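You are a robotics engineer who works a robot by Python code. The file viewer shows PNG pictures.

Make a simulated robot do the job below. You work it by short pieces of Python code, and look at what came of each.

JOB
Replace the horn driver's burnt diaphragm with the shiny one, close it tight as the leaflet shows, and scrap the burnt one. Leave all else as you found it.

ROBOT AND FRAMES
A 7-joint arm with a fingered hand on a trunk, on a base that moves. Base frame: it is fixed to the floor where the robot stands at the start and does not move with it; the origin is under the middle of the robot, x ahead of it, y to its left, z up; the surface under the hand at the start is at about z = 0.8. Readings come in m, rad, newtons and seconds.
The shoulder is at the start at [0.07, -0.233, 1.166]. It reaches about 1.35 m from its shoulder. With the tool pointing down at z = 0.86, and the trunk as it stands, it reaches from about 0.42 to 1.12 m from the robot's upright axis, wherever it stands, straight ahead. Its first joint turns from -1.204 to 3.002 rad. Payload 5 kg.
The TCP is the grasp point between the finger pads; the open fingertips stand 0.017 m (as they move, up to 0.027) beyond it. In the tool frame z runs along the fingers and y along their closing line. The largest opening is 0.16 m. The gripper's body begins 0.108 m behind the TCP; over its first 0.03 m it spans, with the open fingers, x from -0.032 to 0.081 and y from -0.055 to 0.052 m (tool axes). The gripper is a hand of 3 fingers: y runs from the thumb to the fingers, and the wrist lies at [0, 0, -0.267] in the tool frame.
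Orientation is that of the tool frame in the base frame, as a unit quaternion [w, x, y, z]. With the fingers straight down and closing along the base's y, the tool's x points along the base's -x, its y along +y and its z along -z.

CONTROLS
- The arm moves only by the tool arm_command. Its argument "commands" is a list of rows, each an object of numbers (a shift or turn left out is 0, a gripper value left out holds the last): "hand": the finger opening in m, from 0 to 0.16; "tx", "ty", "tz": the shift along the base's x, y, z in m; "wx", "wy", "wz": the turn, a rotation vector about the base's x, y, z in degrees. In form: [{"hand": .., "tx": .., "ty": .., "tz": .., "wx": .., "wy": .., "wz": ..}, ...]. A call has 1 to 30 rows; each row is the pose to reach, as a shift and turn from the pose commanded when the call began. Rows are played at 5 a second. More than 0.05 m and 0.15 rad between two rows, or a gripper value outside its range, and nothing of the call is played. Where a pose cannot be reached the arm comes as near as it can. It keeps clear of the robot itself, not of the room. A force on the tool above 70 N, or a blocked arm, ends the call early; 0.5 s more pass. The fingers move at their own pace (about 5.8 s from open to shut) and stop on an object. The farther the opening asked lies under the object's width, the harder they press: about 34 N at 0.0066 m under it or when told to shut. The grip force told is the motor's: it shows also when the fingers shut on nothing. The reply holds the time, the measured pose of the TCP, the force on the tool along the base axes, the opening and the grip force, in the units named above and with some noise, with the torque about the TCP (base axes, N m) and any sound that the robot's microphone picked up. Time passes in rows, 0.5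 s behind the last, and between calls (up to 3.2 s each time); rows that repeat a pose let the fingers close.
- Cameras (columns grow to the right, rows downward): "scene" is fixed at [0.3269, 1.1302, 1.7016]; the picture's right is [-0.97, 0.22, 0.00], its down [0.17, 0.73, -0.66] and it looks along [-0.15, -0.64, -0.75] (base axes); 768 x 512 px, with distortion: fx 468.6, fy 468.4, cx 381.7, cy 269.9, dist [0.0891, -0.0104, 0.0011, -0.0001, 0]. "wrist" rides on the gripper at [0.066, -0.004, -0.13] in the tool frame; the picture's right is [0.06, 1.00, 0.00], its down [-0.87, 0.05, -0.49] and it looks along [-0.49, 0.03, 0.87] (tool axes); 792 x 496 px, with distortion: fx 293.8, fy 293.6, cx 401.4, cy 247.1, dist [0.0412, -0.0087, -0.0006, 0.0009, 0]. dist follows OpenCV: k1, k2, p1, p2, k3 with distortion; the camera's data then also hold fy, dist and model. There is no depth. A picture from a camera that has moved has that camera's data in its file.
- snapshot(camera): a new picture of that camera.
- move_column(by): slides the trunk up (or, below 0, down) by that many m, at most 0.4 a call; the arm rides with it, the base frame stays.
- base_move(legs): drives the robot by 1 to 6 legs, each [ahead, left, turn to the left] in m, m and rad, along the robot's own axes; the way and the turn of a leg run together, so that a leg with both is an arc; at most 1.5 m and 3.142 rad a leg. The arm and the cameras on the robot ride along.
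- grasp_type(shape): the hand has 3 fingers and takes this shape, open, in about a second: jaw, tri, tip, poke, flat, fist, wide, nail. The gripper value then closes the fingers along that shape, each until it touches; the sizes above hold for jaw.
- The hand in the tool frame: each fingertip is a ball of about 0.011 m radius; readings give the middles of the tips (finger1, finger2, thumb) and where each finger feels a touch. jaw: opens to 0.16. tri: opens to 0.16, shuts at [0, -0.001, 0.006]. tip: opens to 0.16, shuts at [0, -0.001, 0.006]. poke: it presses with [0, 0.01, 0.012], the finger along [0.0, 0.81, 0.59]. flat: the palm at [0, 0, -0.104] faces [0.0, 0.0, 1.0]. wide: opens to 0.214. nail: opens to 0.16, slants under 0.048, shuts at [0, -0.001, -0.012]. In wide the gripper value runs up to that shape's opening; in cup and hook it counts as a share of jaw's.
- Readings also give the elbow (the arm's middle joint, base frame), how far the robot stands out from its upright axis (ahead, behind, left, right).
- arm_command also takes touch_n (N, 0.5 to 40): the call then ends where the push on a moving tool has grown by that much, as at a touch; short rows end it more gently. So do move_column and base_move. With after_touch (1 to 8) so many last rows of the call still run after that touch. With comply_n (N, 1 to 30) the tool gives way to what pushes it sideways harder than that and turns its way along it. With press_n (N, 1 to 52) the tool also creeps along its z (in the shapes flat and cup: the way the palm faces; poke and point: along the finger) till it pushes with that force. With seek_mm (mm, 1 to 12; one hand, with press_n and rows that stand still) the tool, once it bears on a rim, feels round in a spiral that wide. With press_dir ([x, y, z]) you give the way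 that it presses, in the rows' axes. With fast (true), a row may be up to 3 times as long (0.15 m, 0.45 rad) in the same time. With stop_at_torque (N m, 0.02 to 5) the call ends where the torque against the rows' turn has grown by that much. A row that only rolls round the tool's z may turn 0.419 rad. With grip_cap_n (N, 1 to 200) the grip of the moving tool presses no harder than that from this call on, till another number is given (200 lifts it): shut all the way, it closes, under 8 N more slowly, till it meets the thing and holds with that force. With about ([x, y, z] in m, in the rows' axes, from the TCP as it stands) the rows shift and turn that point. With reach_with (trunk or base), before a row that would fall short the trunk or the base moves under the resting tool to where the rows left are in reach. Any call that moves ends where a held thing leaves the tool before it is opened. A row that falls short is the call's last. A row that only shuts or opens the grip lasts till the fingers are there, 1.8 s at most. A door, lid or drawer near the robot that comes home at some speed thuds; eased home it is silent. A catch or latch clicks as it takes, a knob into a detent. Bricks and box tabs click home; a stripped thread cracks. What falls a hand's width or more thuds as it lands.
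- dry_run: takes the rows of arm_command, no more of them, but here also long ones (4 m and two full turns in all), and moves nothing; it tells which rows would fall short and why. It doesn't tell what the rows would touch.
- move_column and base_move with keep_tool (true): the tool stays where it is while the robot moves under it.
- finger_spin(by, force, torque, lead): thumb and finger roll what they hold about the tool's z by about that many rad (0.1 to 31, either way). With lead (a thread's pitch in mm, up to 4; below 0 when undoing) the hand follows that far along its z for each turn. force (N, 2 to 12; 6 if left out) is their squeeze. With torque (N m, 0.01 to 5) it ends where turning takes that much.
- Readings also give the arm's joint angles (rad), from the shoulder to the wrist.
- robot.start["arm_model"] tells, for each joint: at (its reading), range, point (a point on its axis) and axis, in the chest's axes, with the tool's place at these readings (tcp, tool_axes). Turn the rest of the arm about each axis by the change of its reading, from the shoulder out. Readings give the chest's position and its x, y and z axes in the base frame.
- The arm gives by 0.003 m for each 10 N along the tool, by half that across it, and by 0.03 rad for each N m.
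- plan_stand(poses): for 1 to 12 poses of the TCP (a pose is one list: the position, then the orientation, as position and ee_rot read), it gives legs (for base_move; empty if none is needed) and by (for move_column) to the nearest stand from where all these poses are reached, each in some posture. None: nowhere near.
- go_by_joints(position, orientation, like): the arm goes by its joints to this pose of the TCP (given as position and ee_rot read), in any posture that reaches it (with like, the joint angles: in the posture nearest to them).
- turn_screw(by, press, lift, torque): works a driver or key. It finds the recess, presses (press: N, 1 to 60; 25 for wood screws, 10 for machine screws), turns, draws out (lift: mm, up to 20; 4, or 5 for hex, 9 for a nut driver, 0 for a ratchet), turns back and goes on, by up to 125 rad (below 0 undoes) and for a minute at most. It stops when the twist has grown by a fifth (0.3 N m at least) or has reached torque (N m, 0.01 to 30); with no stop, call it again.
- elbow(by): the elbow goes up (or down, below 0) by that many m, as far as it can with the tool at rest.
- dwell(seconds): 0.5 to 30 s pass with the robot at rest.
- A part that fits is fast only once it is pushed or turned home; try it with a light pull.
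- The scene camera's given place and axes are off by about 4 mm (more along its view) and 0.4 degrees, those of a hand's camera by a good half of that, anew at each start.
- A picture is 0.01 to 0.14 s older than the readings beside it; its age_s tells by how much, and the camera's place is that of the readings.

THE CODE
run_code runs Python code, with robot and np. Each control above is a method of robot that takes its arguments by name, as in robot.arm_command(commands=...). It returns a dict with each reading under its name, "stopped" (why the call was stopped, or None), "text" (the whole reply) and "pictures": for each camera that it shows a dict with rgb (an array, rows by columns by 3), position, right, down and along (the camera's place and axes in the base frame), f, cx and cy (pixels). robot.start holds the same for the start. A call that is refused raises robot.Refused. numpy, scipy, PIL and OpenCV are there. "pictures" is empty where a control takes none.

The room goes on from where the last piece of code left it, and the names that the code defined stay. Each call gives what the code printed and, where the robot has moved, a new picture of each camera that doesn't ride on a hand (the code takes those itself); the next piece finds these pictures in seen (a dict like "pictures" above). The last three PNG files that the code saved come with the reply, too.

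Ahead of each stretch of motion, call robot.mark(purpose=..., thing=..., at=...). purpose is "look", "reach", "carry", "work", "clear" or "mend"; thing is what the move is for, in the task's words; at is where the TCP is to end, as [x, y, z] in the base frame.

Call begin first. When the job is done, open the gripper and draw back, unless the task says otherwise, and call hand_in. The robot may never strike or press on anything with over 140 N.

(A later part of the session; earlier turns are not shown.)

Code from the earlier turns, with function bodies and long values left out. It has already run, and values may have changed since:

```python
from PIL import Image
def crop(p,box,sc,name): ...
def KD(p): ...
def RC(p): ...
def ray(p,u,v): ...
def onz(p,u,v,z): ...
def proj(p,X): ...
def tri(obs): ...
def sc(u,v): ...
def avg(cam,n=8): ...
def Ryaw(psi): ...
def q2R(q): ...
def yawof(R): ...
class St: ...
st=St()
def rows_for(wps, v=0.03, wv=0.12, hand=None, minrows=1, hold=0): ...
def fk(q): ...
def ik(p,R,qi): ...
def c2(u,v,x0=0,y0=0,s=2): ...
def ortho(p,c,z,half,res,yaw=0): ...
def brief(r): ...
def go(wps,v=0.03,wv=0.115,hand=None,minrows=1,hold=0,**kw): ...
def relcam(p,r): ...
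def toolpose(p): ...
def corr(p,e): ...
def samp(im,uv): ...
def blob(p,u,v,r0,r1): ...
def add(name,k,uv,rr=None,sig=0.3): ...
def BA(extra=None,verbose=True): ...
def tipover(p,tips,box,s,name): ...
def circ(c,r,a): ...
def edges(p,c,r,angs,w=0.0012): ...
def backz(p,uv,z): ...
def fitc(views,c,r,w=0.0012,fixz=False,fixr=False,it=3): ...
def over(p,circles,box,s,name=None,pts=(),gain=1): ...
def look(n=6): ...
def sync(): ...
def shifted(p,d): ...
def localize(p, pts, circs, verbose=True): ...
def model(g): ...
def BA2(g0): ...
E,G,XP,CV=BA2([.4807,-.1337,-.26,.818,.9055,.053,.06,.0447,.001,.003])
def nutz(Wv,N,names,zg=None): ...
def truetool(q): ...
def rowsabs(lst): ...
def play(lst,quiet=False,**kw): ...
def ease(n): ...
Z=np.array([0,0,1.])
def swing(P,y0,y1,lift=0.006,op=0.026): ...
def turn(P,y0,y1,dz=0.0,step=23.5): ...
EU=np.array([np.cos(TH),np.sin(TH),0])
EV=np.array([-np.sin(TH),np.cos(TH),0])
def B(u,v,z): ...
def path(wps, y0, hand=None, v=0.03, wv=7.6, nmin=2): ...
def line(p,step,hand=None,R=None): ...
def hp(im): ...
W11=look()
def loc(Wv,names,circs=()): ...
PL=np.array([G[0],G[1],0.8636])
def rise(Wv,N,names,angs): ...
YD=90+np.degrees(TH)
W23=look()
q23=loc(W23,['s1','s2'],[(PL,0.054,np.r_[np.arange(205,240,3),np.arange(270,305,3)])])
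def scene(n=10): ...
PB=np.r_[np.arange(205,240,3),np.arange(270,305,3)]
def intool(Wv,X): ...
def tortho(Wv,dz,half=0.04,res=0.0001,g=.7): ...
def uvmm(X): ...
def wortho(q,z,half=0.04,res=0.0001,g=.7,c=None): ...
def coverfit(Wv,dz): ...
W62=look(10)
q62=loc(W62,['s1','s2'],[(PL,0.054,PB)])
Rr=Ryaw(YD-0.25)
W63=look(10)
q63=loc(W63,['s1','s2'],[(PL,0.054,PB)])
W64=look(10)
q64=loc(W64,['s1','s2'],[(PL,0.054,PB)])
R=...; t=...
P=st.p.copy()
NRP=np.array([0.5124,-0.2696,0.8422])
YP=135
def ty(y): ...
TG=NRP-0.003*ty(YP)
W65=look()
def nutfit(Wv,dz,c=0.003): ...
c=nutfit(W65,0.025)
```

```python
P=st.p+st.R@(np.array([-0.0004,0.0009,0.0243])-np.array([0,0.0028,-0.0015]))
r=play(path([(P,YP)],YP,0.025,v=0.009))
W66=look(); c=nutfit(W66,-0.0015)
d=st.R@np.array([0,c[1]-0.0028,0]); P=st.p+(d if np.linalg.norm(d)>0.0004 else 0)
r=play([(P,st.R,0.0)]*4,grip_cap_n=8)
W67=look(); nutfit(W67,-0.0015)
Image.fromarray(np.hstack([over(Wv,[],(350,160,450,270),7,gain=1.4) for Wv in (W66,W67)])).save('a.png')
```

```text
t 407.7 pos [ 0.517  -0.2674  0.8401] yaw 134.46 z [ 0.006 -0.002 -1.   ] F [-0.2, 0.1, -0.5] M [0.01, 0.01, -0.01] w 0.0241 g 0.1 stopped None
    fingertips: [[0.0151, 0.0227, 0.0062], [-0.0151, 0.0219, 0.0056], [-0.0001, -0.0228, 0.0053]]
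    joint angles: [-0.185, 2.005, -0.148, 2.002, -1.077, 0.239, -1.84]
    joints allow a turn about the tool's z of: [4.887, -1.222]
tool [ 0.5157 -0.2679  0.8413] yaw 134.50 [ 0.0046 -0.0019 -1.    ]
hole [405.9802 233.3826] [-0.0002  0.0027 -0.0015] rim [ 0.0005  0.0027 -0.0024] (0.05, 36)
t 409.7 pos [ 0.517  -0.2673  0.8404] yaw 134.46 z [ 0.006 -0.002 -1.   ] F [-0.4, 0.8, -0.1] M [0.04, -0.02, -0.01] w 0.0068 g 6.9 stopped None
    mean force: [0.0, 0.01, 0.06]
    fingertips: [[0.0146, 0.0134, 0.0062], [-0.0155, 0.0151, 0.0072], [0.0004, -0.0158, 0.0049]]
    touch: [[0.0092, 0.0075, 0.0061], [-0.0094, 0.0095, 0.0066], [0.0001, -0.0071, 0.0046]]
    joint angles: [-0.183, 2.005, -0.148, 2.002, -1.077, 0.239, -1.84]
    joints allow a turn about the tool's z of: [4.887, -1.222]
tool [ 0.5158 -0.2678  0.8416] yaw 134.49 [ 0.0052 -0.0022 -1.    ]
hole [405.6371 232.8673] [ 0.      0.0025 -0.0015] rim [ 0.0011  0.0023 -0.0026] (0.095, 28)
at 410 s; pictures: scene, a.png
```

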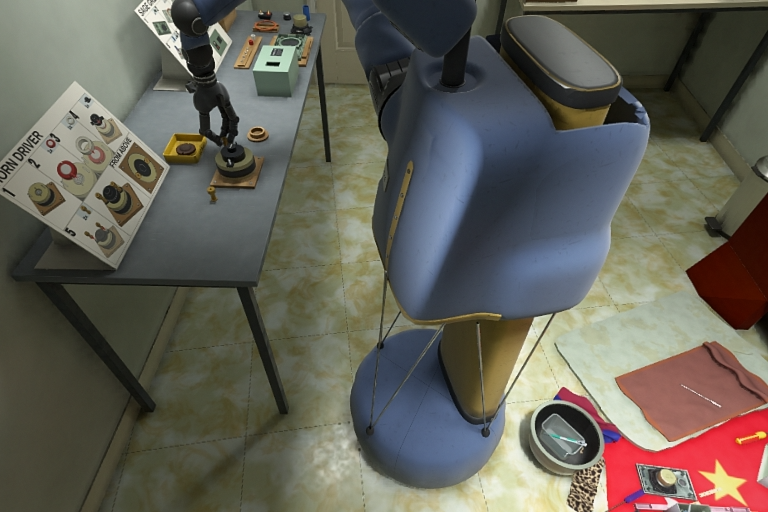

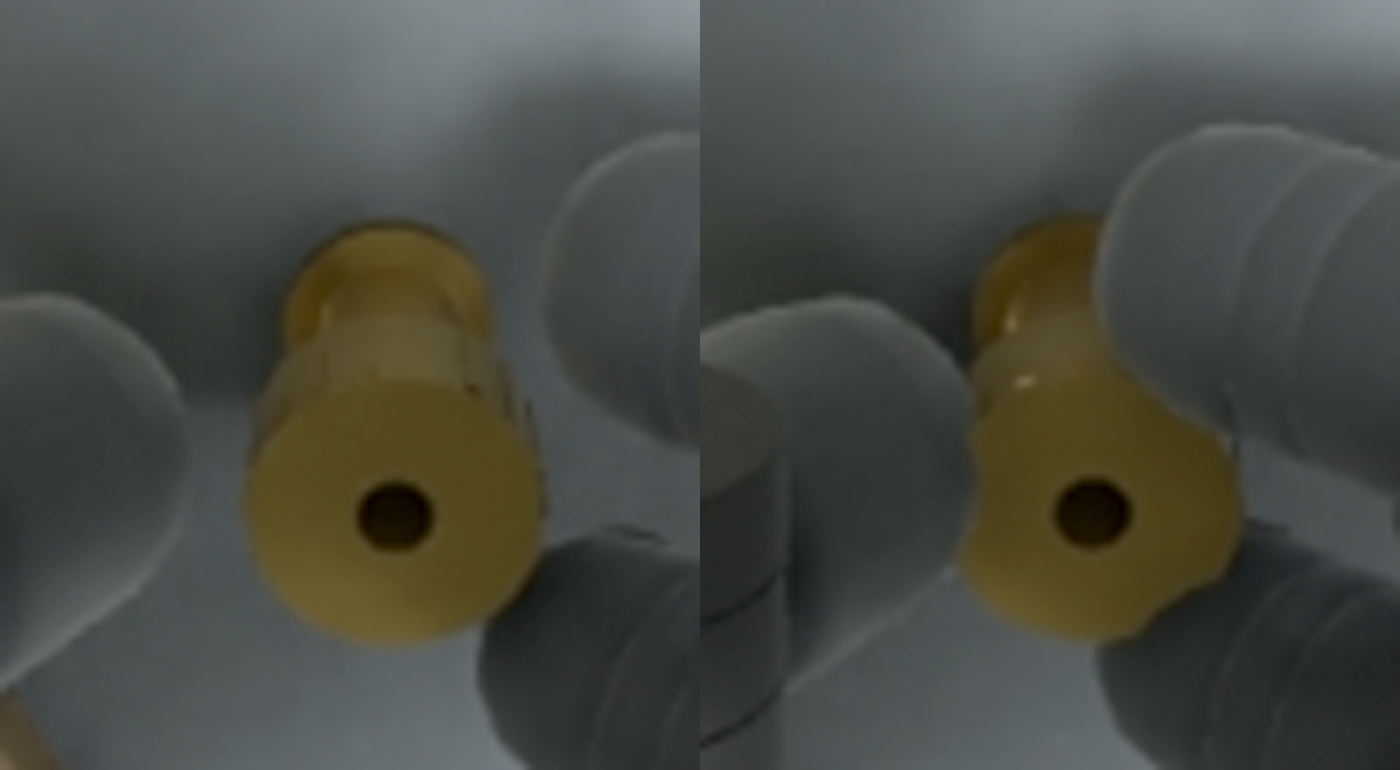

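```python
NR=XP['nutR'].copy(); Y1=195
TG=np.array([NR[0],NR[1],0.9255])-Ryaw(Y1)@np.array([0.0005,0.0018,0])
robot.mark(purpose='carry',thing="right thumb nut",at=[TG[0],TG[1],0.909])
P=st.p.copy()
r=play([(P+0.003*Z,st.R,None)]+path([(P+[0,0.004,0.055],YP+12),(B(0.025,-0.075,0.934),Y1-15),(TG+0.005*Z,Y1),(TG,Y1)],YP,v=0.02)+[(TG,Ryaw(Y1),None)])
W68=look(10); PD=np.arange(-60,50,3); q68=loc(W68,['s2','s4'],[(PL,0.054,PD)]); nutfit(W68,-0.002)
def footfit(Wv,angs,c0,dz,r=0.0085,fixr=True):
    t,R=toolpose(Wv); y=yawof(R); X=t+R@np.array([c0[0],c0[1],dz])
    f=fitc([(Wv,y+np.array(angs))],X,r,0.0012,fixr=fixr,fixz=True); print('foot',intool(Wv,f[0]),f[0][3],f[1:]); return intool(Wv,f[0])
footfit(W66,np.arange(95,270,6),(0.0005,0.0027),0.0355,fixr=False)
ft=footfit(W68,np.arange(180,275,5),(0.001,0.0018),0.0355)
t,R=truetool(q68); print('foot',uvmm(t+R@ft),(t+R@ft)[2])
Image.fromarray(np.hstack([over(W67,[],(360,170,440,260),9,gain=1.6),over(q68,[(t+R@ft,0.0085)],(360,170,440,260),9,gain=1.6,pts=[B(0,-.044,.8845),B(0,-.044,.869)])])).save('a.png')
crop(avg('scene'),(195,100,275,190),10,'b.png')
```

```text
t 412.5 pos [ 0.4696 -0.1753  0.9223] yaw -165.30 z [ 0.002  0.002 -1.   ] F [0.4, -0.6, -1.6] M [0.02, 0.01, 0.01] w 0.0073 g 8.2 stopped None
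    fingertips: [[0.0146, 0.0134, 0.0062], [-0.0155, 0.0151, 0.0072], [0.0004, -0.0158, 0.0049]]
    touch: [[0.0094, 0.007, 0.0059], [-0.0088, 0.0091, 0.0068], [-0.0002, -0.0064, 0.0048]]
    joint angles: [-0.031, 2.164, -0.173, 2.232, -1.037, 0.335, -2.679]
    joints allow a turn about the tool's z of: [5.585, -0.349]
tool [ 0.4683 -0.176   0.9245] yaw -165.21 [-0.0007 -0.0003 -1.    ]
loc [ 0.0001 -0.0013  0.0005 -0.0003 -0.0001 -0.0002] cost 2.5 47
true tool [ 0.4684 -0.1773  0.925 ] yaw -165.23 [-0.0006 -0.0006 -1.    ] cmd [ 0.4688 -0.1744  0.9255]
hole [406.2006 233.0825] [ 0.0002  0.0028 -0.002 ] rim [ 0.0005  0.0026 -0.0021] (0.081, 28)
foot [-0.0011  0.0028  0.0355] 0.009066554493522082 (0.054, 29)
foot [0.0007 0.0014 0.0355] 0.0085 (0.33, 18)
foot [  0.38 -46.52] 0.8895240752727742
at 413 s; pictures: scene, a.png, b.png
```

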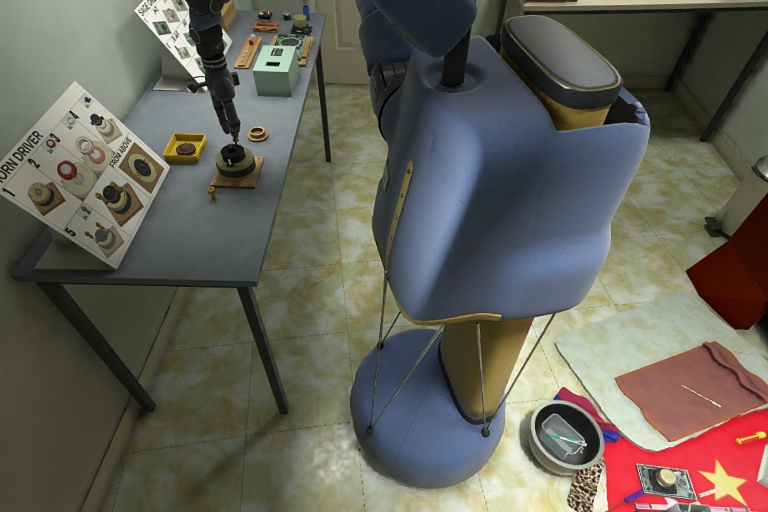

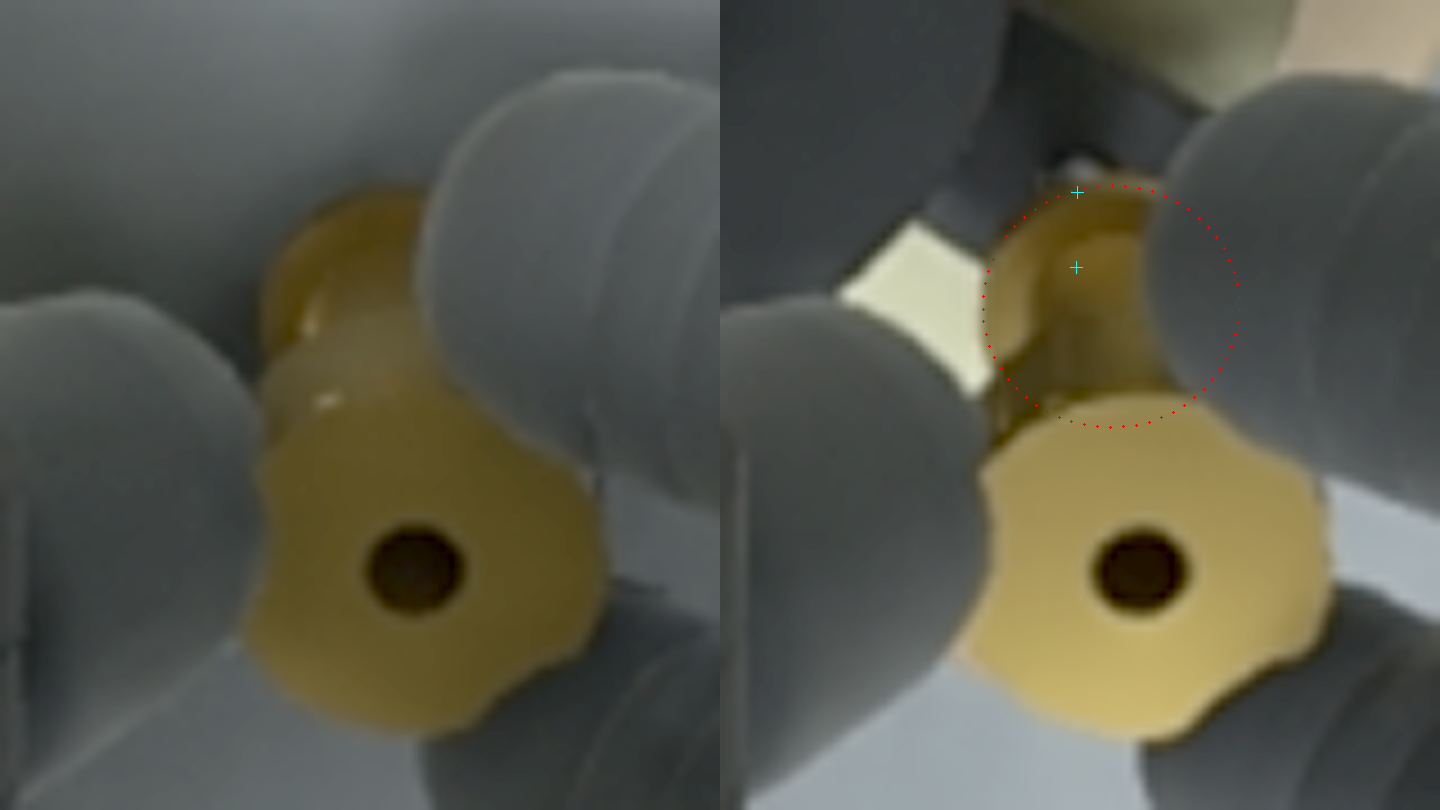

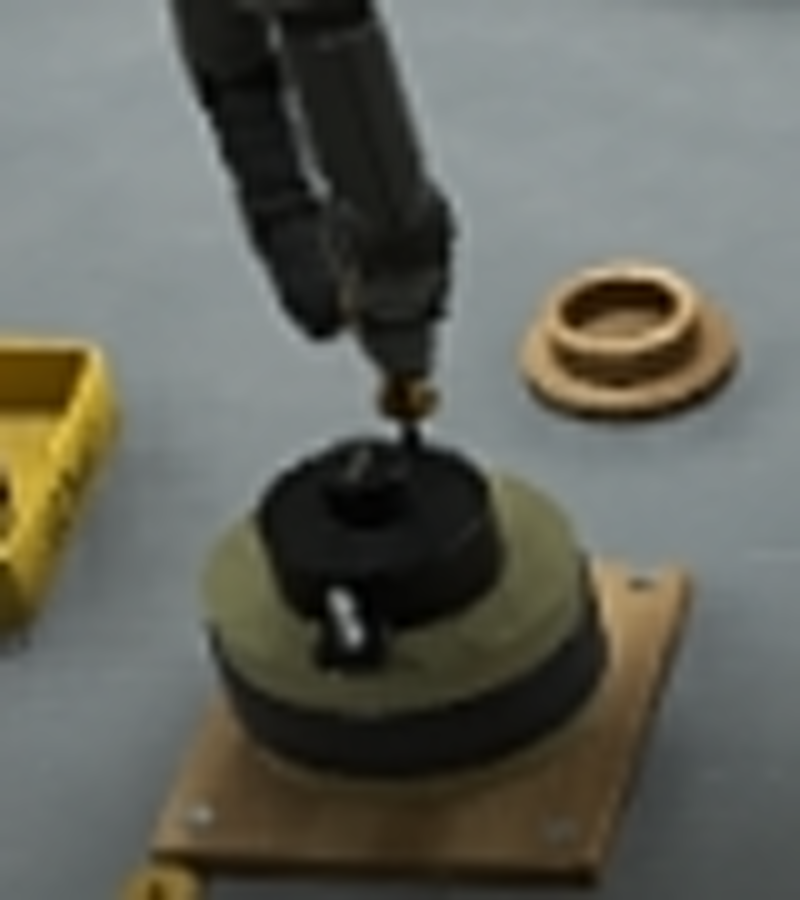

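```python
def footview(Wv,c,dz=0.0365,r=0.0086):
    t,R=toolpose(Wv); q=dict(Wv); M=Ryaw(90)@R.T; q['position']=M@(Wv['position']-t); q['right'],q['down'],q['along']=RC(Wv)@M.T
    X=Ryaw(90)@np.array([c[0],c[1],dz])
    return over(q,[(X,r)],(380,180,424,222),18,gain=1.9)
Image.fromarray(np.hstack([footview(W66,(0.0003,0.0028)),footview(W68,(0.0014,0.0019))])).save('a.png')
Image.fromarray(np.hstack([footview(W65,(-0.0004,0.001),0.0628),footview(W11,(0.0004,-0.0006),0.0693)])).save('b.png')
```

```text
at 413 s; pictures: a.png, b.png
```

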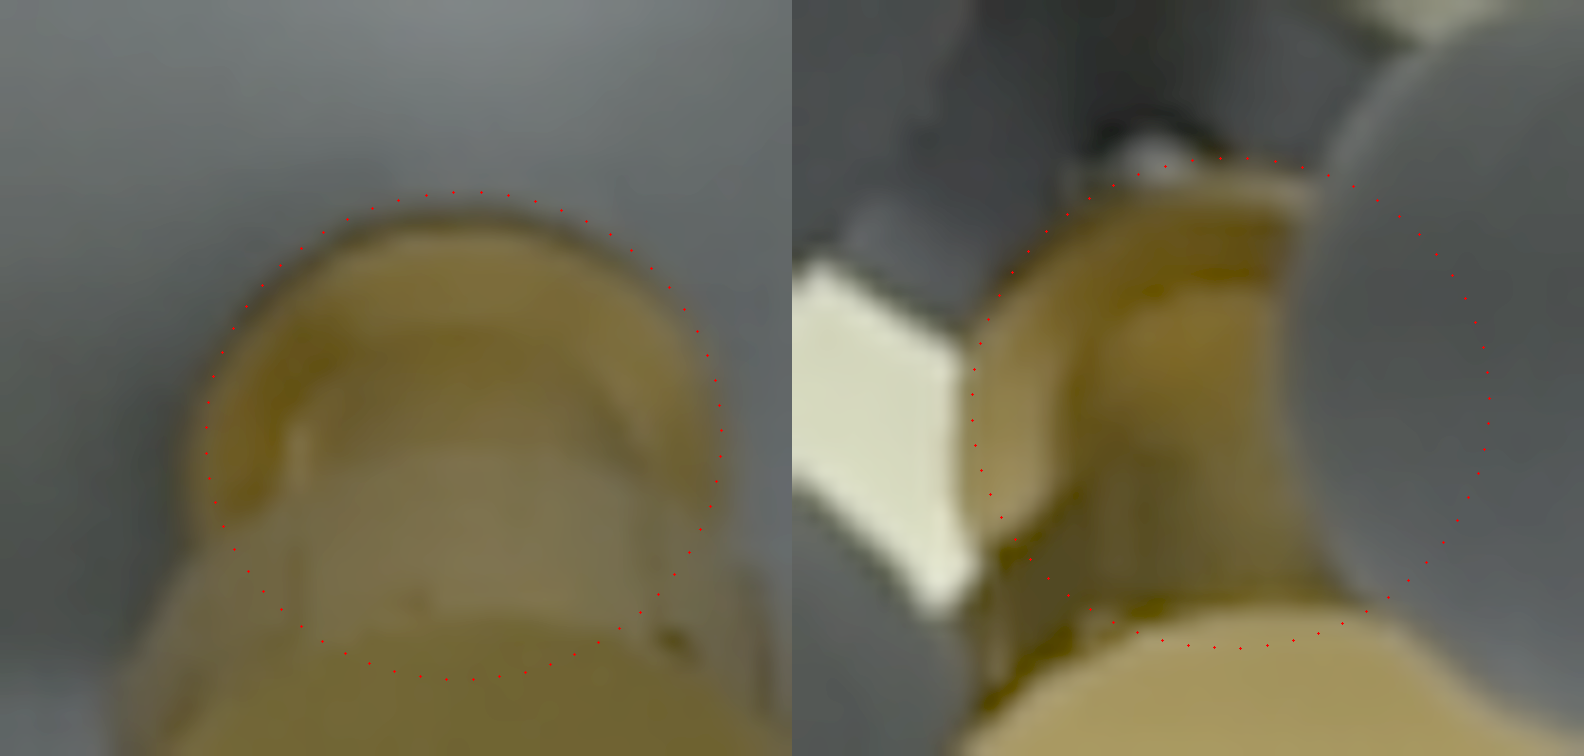

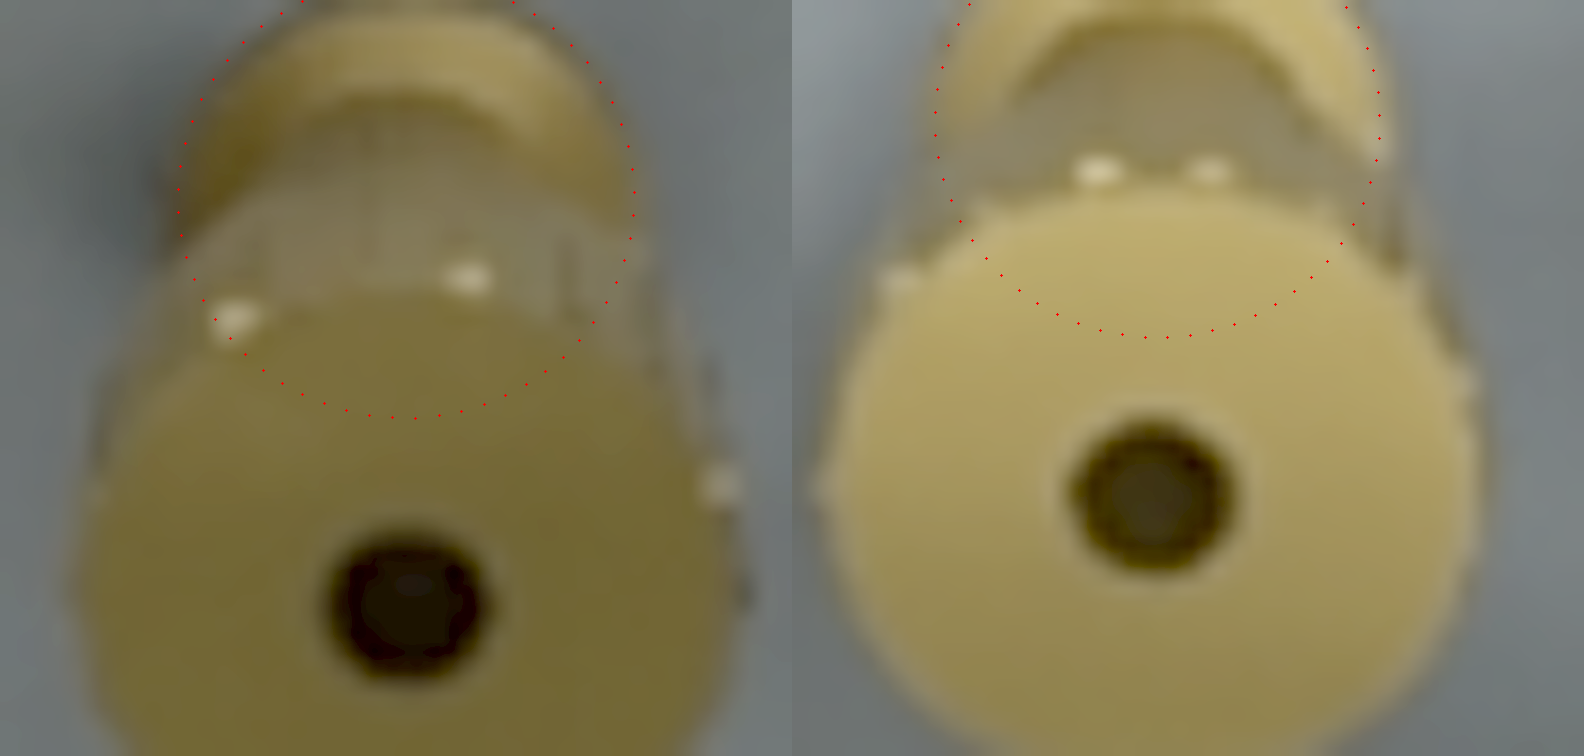

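```python
FT=np.array([0.0015,0.0019,0.0365]); TP=np.array([0.0003,0.0027,-0.002])
st.p=truetool(q68)[0]; Rn=Ryaw(Y1)
TG=np.array([NR[0],NR[1],0.8865])-Rn@FT
r=play(line(TG,0.0015)+[(TG,Rn,None)])
W69=look(10); q69=loc(W69,['s2','s4'],[(PL,0.054,PD)]); t,R=truetool(q69); print('foot',uvmm(t+R@FT),(t+R@FT)[2])
Image.fromarray(np.hstack([footview(W68,(0.0014,0.0019)),footview(W69,(0.0014,0.0019))])).save('a.png')
```

```text
t 413.4 pos [ 0.47   -0.1731  0.923 ] yaw -165.41 z [ 0.001  0.004 -1.   ] F [0.2, -0.1, -0.6] M [-0.02, 0.01, -0.01] w 0.0073 g 8.0 stopped None
    fingertips: [[0.0146, 0.0134, 0.0062], [-0.0155, 0.0151, 0.0072], [0.0004, -0.0158, 0.0049]]
    touch: [[0.0102, 0.0066, 0.0056], [-0.0093, 0.0091, 0.0069], [0.0005, -0.0063, 0.0052]]
    joint angles: [-0.038, 2.162, -0.166, 2.238, -1.035, 0.333, -2.67]
    joints allow a turn about the tool's z of: [5.585, -0.349]
tool [ 0.4689 -0.173   0.9231] yaw -165.43 [ 0.0013 -0.0002 -1.    ]
loc [-0.0013 -0.0008  0.0006  0.0009 -0.0032 -0.0005] cost 7.0 47
true tool [ 0.468  -0.1737  0.9235] yaw -165.46 [ 0.0045  0.0007 -1.    ] cmd [ 0.4678 -0.1746  0.923 ]
foot [  0.1  -43.06] 0.8870555053288701
at 413 s; pictures: scene, a.png
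```

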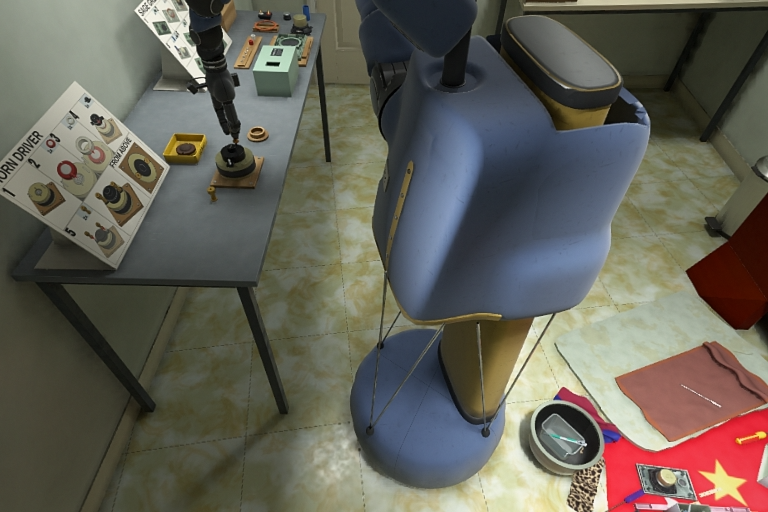

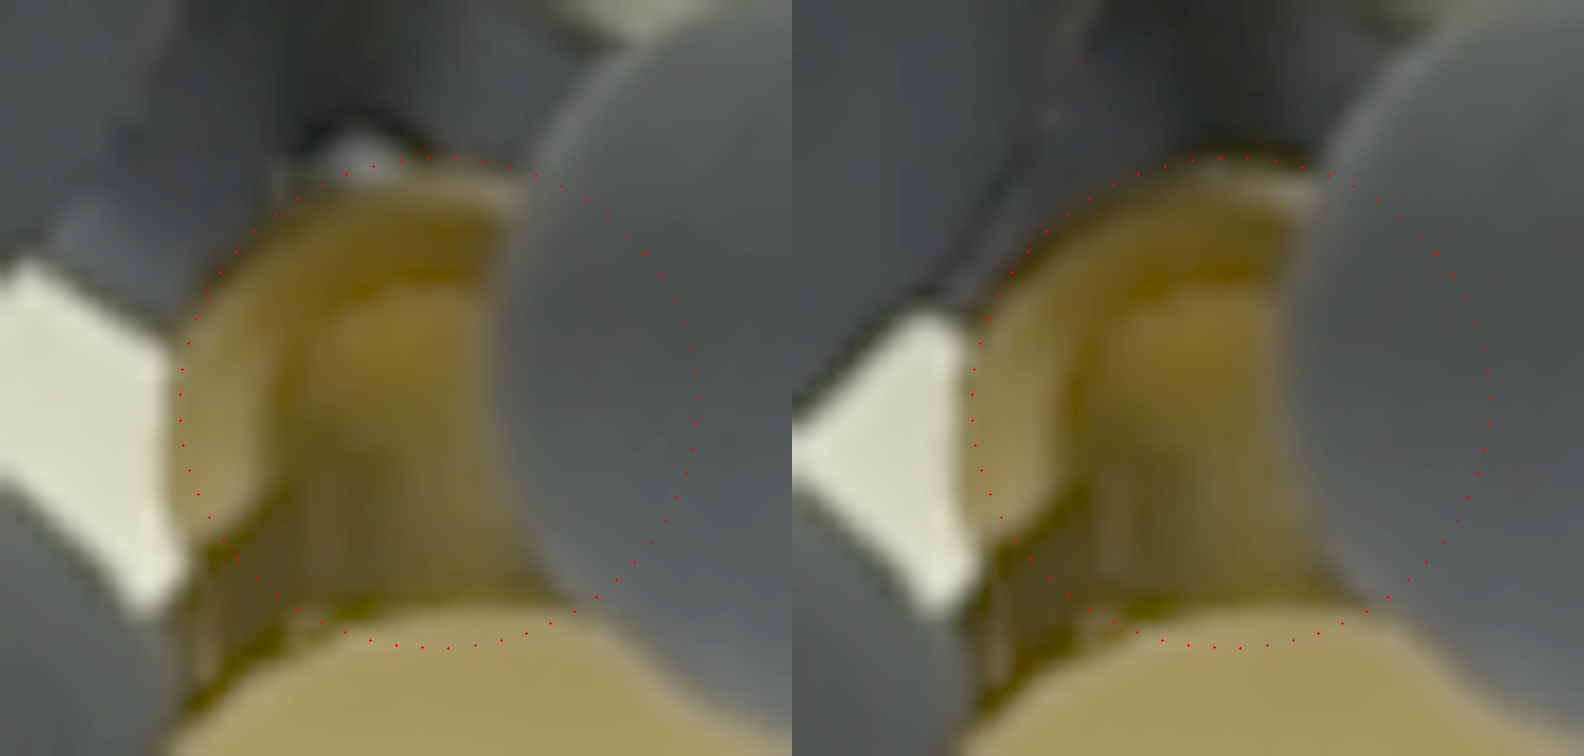

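```python
st.p=truetool(q69)[0]; P=st.p-0.0008*EV
P2=np.array([NR[0],NR[1],0])-Rn@TP
L=[(np.array([P[0],P[1],z]),Rn,None) for z in (0.923,0.9224,0.9216,0.9208,0.920,0.919,0.918,0.9168)]
L+=[(np.r_[P[:2]+(P2[:2]-P[:2])*min(1,(k+1)/5),z],Rn,None) for k,z in enumerate((0.9155,0.914,0.9125,0.9112,0.910,0.909,0.908,0.907,0.906))]
r=play(L,touch_n=2.5)
W70=look(10); q70=loc(W70,['s2','s4'],[(PL,0.054,PD)]); t,R=truetool(q70); print('foot',uvmm(t+R@FT),(t+R@FT)[2],'top',uvmm(t+R@TP)); nutfit(W70,-0.002)
Image.fromarray(np.hstack([footview(W69,(0.0014,0.0019)),footview(W70,(0.0014,0.0019))])).save('a.png')
crop(avg('scene'),(195,100,275,190),10,'b.png')
```

```text
t 416.8 pos [ 0.4704 -0.1725  0.9088] yaw -165.41 z [ 0.001  0.004 -1.   ] F [-0.3, -0.8, -1.7] M [-0.01, 0.02, 0.01] w 0.0073 g 7.6 stopped stopped in row 14: the force on the tool changed by as much as was asked; the commanded pose now lies on the row's line, as far along as the tool got
    fingertips: [[0.0146, 0.0134, 0.0062], [-0.0155, 0.0151, 0.0072], [0.0004, -0.0158, 0.0049]]
    touch: [[0.0092, 0.0069, 0.0059], [-0.0091, 0.009, 0.0063], [-0.0004, -0.0061, 0.0049]]
    joint angles: [-0.061, 2.15, -0.164, 2.238, -1.026, 0.309, -2.667]
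    joints allow a turn about the tool's z of: [5.585, -0.349]
    stopped in row 14: the force on the tool changed by as much as was asked; the commanded pose now lies on the row's line, as far along as the tool got
tool [ 0.4678 -0.1729  0.9093] yaw -165.39 [-0.0018 -0.0002 -1.    ]
loc [ 0.0008 -0.0005  0.0012  0.0008 -0.0044 -0.0006] cost 6.1 47
true tool [ 0.4692 -0.1733  0.9102] yaw -165.42 [ 0.0026  0.0006 -1.    ] cmd [ 0.4704 -0.1725  0.9088]
foot [  1.11 -42.45] 0.8737133599735945 top [  0.36 -43.78]
hole [405.7064 232.6727] [ 0.0004  0.0025 -0.002 ] rim [-0.0002  0.0026 -0.0006] (0.069, 27)
at 417 s; pictures: scene, a.png, b.png
```

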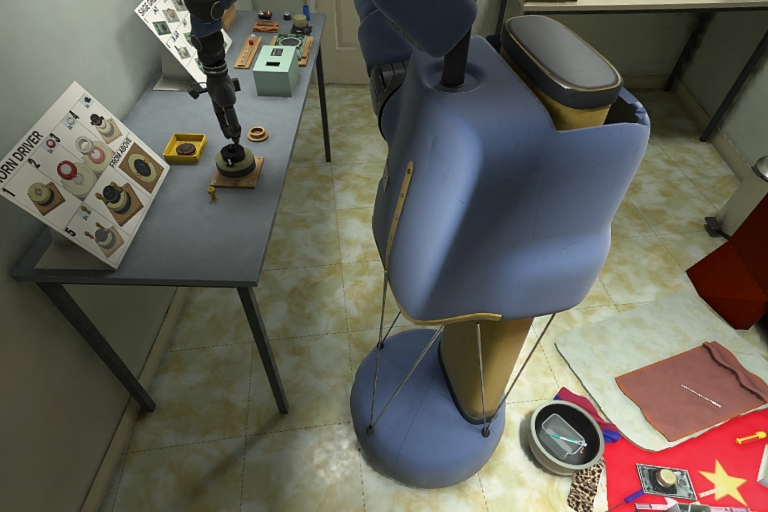

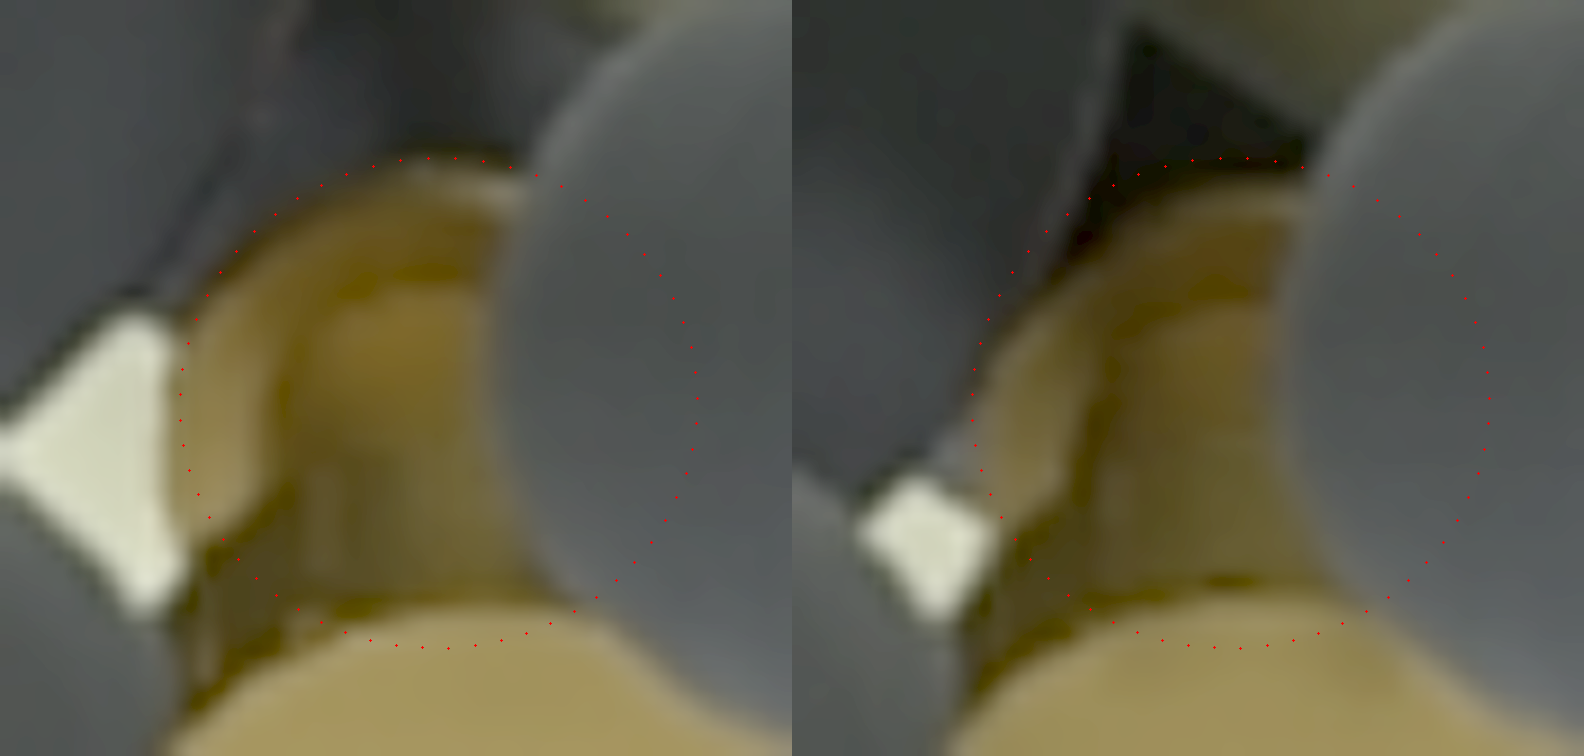

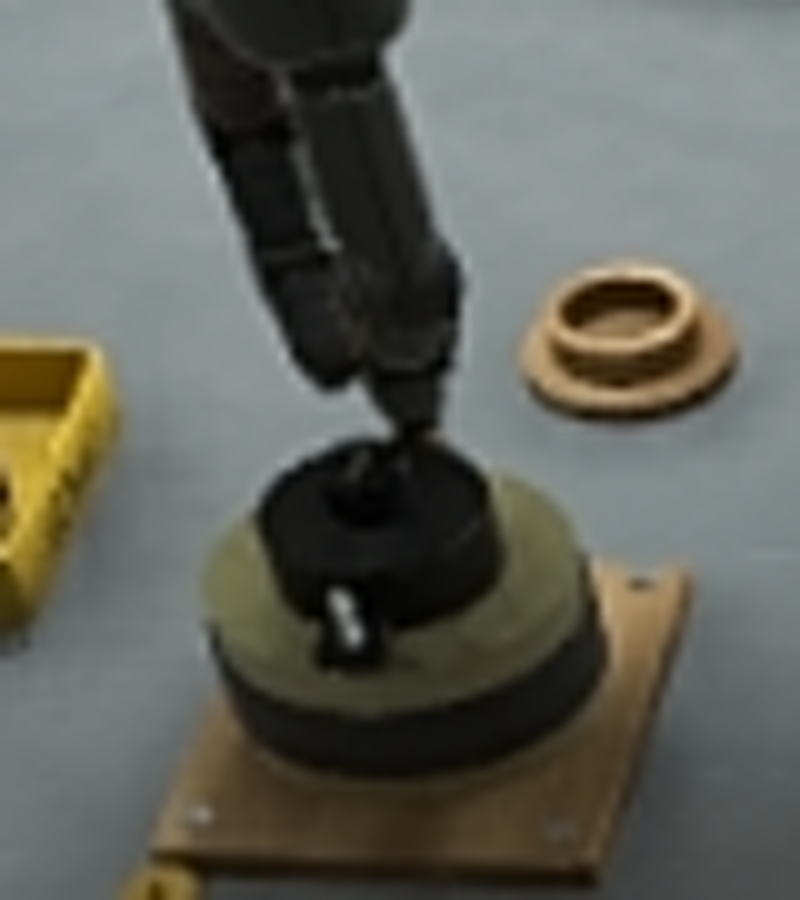

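```python
st.p=truetool(q70)[0]; st.R=Ryaw(Y1)
robot.mark(purpose='work',thing="right thumb nut",at=[NR[0],NR[1],0.9085])
cT=np.array([0.0002,0.0026,0]); z0=st.p[2]
def turnabout(N,c,z0,z1,y0,y1,step=18):
    n=int(np.ceil(abs(y1-y0)/step))+1
    return [(np.array([N[0],N[1],z0+(z1-z0)*s])-Ryaw(y0+(y1-y0)*s)@c,Ryaw(y0+(y1-y0)*s),None) for s in np.r_[0,ease(n)]]
YA,YB=-115,195
r=play(turnabout(NR,cT,z0-0.0014,z0-0.0022,YB,YA),fast=True,stop_at_torque=0.2)
W71=look(10); crop(W71,(0,0,792,496),2,'a.png')
```

```text
t 421.1 pos [ 0.4686 -0.1732  0.908 ] yaw -115.32 z [ 0.002  0.008 -1.   ] F [-0.4, 1.9, 1.4] M [-0.01, 0.02, 0.02] w 0.0073 g 8.1 stopped None
    fingertips: [[0.0155, 0.0124, 0.006], [-0.0146, 0.0137, 0.0075], [0.0004, -0.0158, 0.0049]]
    touch: [[0.0082, 0.0073, 0.0064], [-0.0099, 0.0083, 0.0063], [0.0006, -0.007, 0.0054]]
    joint angles: [-0.01, 1.986, -0.079, 2.227, -1.237, 0.272, 2.709]
    joints allow a turn about the tool's z of: [0.175, -5.76]
tool [ 0.4672 -0.1747  0.9091] yaw -115.35 [ 0.0022  0.0071 -1.    ]
at 421 s; pictures: scene, a.png
```

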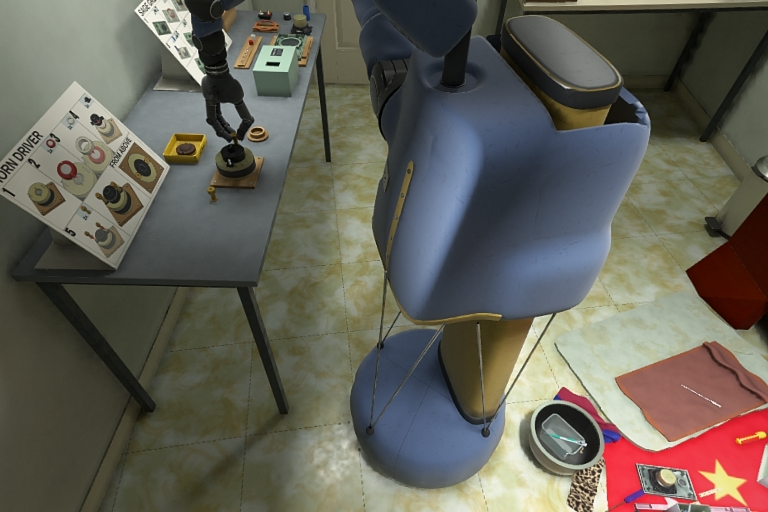

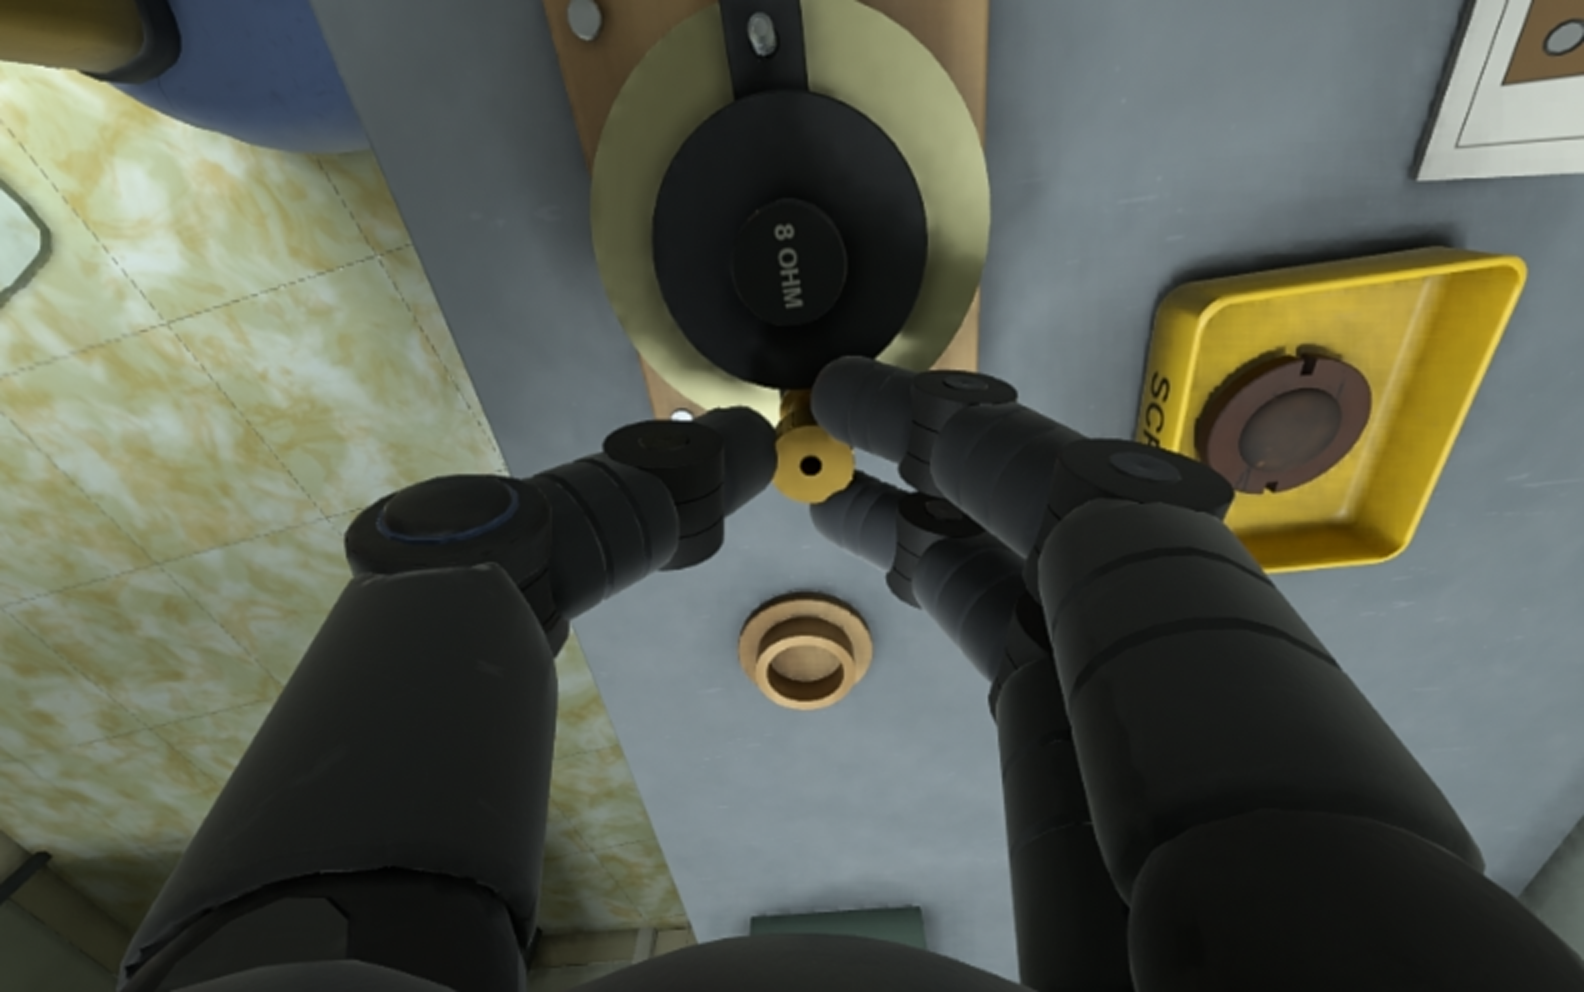

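```python
PE=np.r_[np.arange(-40,55,4),np.arange(95,200,4)]
q71=rise(W71,NR,['s3'],PE)
t=truetool(q71)[0]; st.p=np.array([0.5*(st.p[0]+t[0]),0.5*(st.p[1]+t[1]),st.p[2]+0.0003])
def swing2(P,y0,y1,lift=0.008,op=0.026):
    n=int(np.ceil(abs(y1-y0)/23.5))+1; P=np.array(P,float)
    return [(st.p,st.R,op),(P+lift*Z,Ryaw(y0),op)]+[(P+lift*Z,Ryaw(y0+(y1-y0)*s),op) for s in ease(n)]+[(P,Ryaw(y1),op),(P,Ryaw(y1),0.0)]
zt=0.9105
for k in range(2):
    P=np.array([NR[0],NR[1],zt])
    r=play(swing2(P,YA,YB),grip_cap_n=10,quiet=True)
    Wv=look(); rise(Wv,NR,['s2','s4'],PD)
    r=play(turn(P,YB,YA,-0.0009),stop_at_torque=0.2); zt-=0.0007
    if r['stopped']: break
W72=look(); over(W72,[],(330,150,470,280),7,'a.png',gain=1.4); rise(W72,NR,['s3'],PE);
```

```text
loc [ 0.0004 -0.0015 -0.0003  0.0046 -0.     -0.0029] cost 15.0 59
true tool [ 0.4675 -0.1755  0.9085] yaw -115.52 [ 0.0022  0.0117 -0.9999] cmd [ 0.4673 -0.1751  0.908 ]
hole [403.7695 230.4632] [ 0.4692 -0.1758  0.9084] rise mm 0.7
tool [ 0.4686 -0.174   0.9107] yaw -165.38 [-0.0059  0.0012 -1.    ]
loc [-0.0001 -0.002   0.0003  0.0009 -0.0014  0.0017] cost 5.2 47
true tool [ 0.4687 -0.1759  0.911 ] yaw -165.29 [-0.0045  0.0021 -1.    ] cmd [ 0.4697 -0.176   0.9105]
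hole [401.4398 229.3825] [ 0.4698 -0.1761  0.9108] rise mm 3.1
t 430.8 pos [ 0.4691 -0.1758  0.9086] yaw -115.48 z [-0.005  0.004 -1.   ] F [-2.5, -0.7, 0.9] M [0.03, 0.0, -0.01] w 0.007 g 10.0 stopped None
    fingertips: [[0.0155, 0.0113, 0.0067], [-0.0151, 0.0109, 0.006], [0.0, -0.0186, 0.0051]]
    touch: [[0.0081, 0.0063, 0.0063], [-0.0093, 0.0064, 0.0069], [0.0007, -0.0092, 0.005]]
    joint angles: [-0.028, 2.016, -0.084, 2.222, -1.206, 0.284, 2.714]
    joints allow a turn about the tool's z of: [0.175, -5.76]
tool [ 0.4695 -0.1764  0.9098] yaw -165.07 [-0.0002  0.0036 -1.    ]
loc [-0.0004 -0.0004  0.0001 -0.0012  0.0018  0.0008] cost 2.7 47
true tool [ 0.469 -0.177  0.91 ] yaw -165.02 [-0.002   0.0024 -1.    ] cmd [ 0.4697 -0.176   0.9098]
hole [399.1054 228.9721] [ 0.4697 -0.176   0.9096] rise mm 1.9
t 440.9 pos [ 0.4709 -0.176   0.9075] yaw -115.58 z [ 0.001  0.003 -1.   ] F [-0.5, -1.7, 1.0] M [-0.01, 0.0, 0.03] w 0.0078 g 10.2 stopped None
    fingertips: [[0.0149, 0.0098, 0.0063], [-0.0162, 0.0105, 0.0069], [0.0003, -0.0188, 0.0053]]
    touch: [[0.0075, 0.0064, 0.0053], [-0.0094, 0.0064, 0.0067], [0.0016, -0.0091, 0.0045]]
    joint angles: [-0.026, 2.005, -0.079, 2.225, -1.218, 0.274, 2.717]
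    joints allow a turn about the tool's z of: [0.175, -5.76]
tool [ 0.4695 -0.1752  0.9086] yaw -115.56 [ 0.0024 -0.0007 -1.    ]
loc [ 0.0002 -0.0048  0.0003  0.0151  0.0005 -0.0041] cost 35.8 59
true tool [ 0.4694 -0.1779  0.908 ] yaw -115.80 [ 0.002   0.0143 -0.9999] cmd [ 0.4697 -0.176   0.9089]
hole [399.5505 229.3737] [ 0.4697 -0.176   0.9097] rise mm 2.0
at 441 s; pictures: scene, a.png
```

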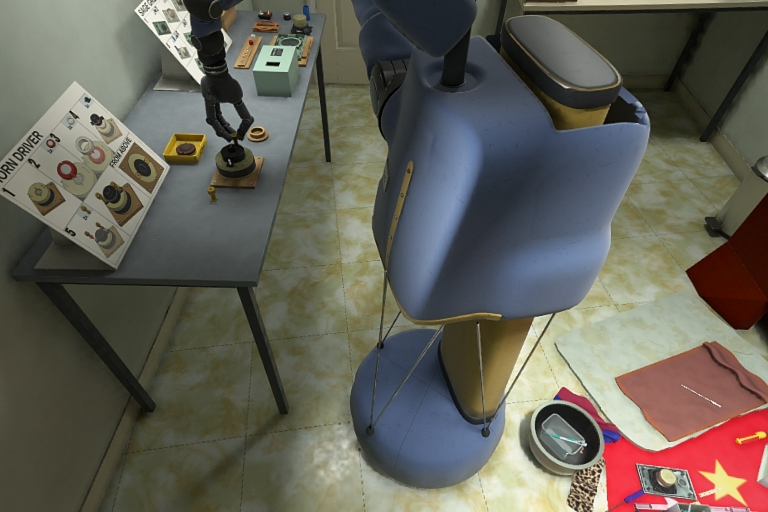

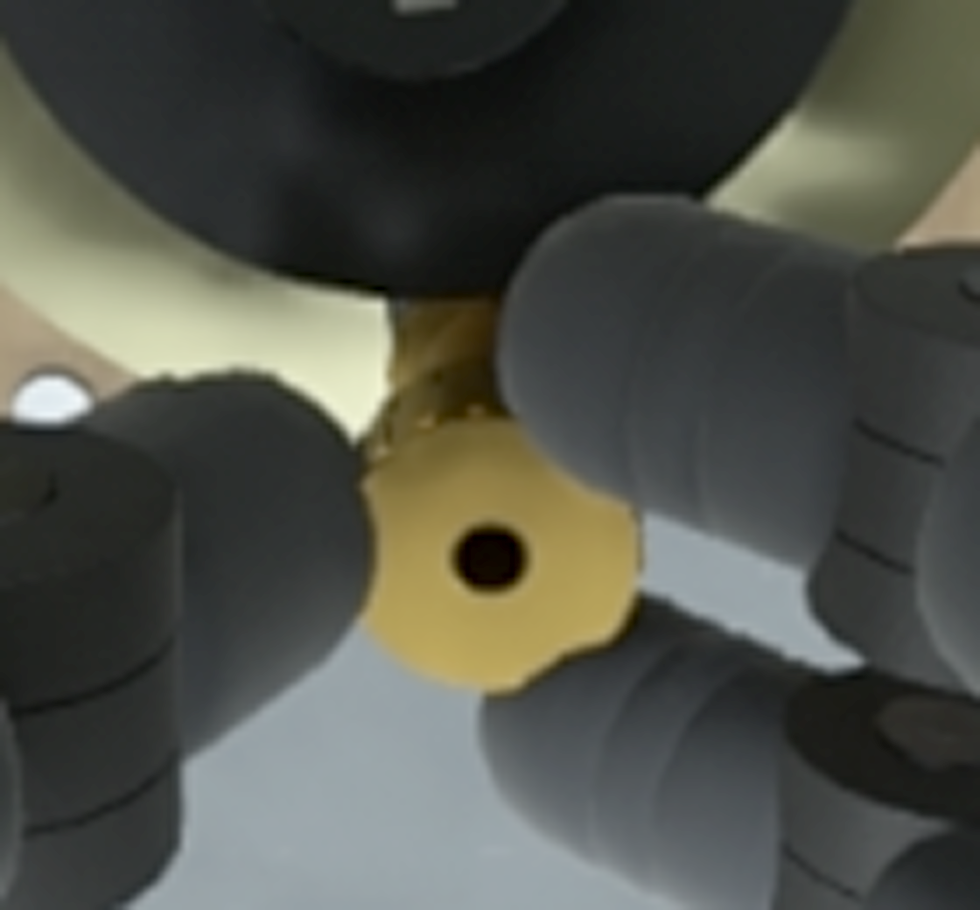

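```python
for k in range(2):
    P=np.array([NR[0],NR[1],zt])
    r=play(swing2(P,YA,YB),grip_cap_n=14,quiet=True)
    Wv=look(); rise(Wv,NR,['s2','s4'],PD)
    r=play(turn(P,YB,YA,-0.0007,step=23.5 if k==0 else 12),stop_at_torque=0.12); zt-=0.0007
    if r['stopped']: break
W73=look(); crop(W73,(0,0,792,496),2,'a.png')
```

```text
tool [ 0.4687 -0.1743  0.9085] yaw -165.29 [-0.0037  0.0024 -1.    ]
loc [ 0.0006 -0.0008  0.0013 -0.0001  0.0017  0.0017] cost 4.4 47
true tool [ 0.4691 -0.1752  0.9099] yaw -165.19 [-0.0054  0.0023 -1.    ] cmd [ 0.4697 -0.176   0.9091]
hole [402.4094 229.8007] [ 0.4697 -0.176   0.9089] rise mm 1.2
t 451.2 pos [ 0.4697 -0.1747  0.9073] yaw -115.16 z [-0.002  0.006 -1.   ] F [-1.2, -0.4, 0.9] M [-0.02, -0.03, 0.0] w 0.0089 g 14.1 stopped None
    fingertips: [[0.0145, 0.0102, 0.0065], [-0.0147, 0.012, 0.0054], [-0.0003, -0.0185, 0.0044]]
    touch: [[0.0076, 0.0058, 0.0057], [-0.0076, 0.0076, 0.0064], [0.0011, -0.0092, 0.0037]]
    joint angles: [-0.024, 2.002, -0.08, 2.224, -1.22, 0.278, 2.707]
    joints allow a turn about the tool's z of: [0.175, -5.76]
tool [ 0.4693 -0.1751  0.9075] yaw -165.09 [-0.0007  0.0006 -1.    ]
loc [-0.0006 -0.0009  0.0011  0.002  -0.0001  0.0004] cost 4.9 47
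true tool [ 0.4686 -0.1757  0.9086] yaw -165.07 [-0.0006  0.0026 -1.    ] cmd [ 0.4697 -0.176   0.9084]
hole [401.779  229.5808] [ 0.4697 -0.176   0.9086] rise mm 0.9
t 464.1 pos [ 0.4705 -0.1744  0.9065] yaw -113.51 z [-0.004  0.007 -1.   ] F [-0.3, 2.2, -0.2] M [-0.05, 0.03, 0.18] w 0.0092 g 14.0 stopped stopped in row 27: the torque grew by the amount asked; the commanded pose is now the measured one
    fingertips: [[0.015, 0.0072, 0.0054], [-0.0149, 0.0136, 0.0058], [0.0002, -0.0189, 0.0036]]
    touch: [[0.0094, 0.0038, 0.0048], [-0.0105, 0.0067, 0.0057], [0.0009, -0.0093, 0.0033]]
    joint angles: [-0.03, 2.007, -0.077, 2.224, -1.215, 0.279, 2.681]
    joints allow a turn about the tool's z of: [0.349, -5.76]
    stopped in row 27: the torque grew by the amount asked; the commanded pose is now the measured one
tool [ 0.4702 -0.1757  0.9065] yaw -113.41 [-0.0024  0.0039 -1.    ]
at 464 s; pictures: scene, a.png
```

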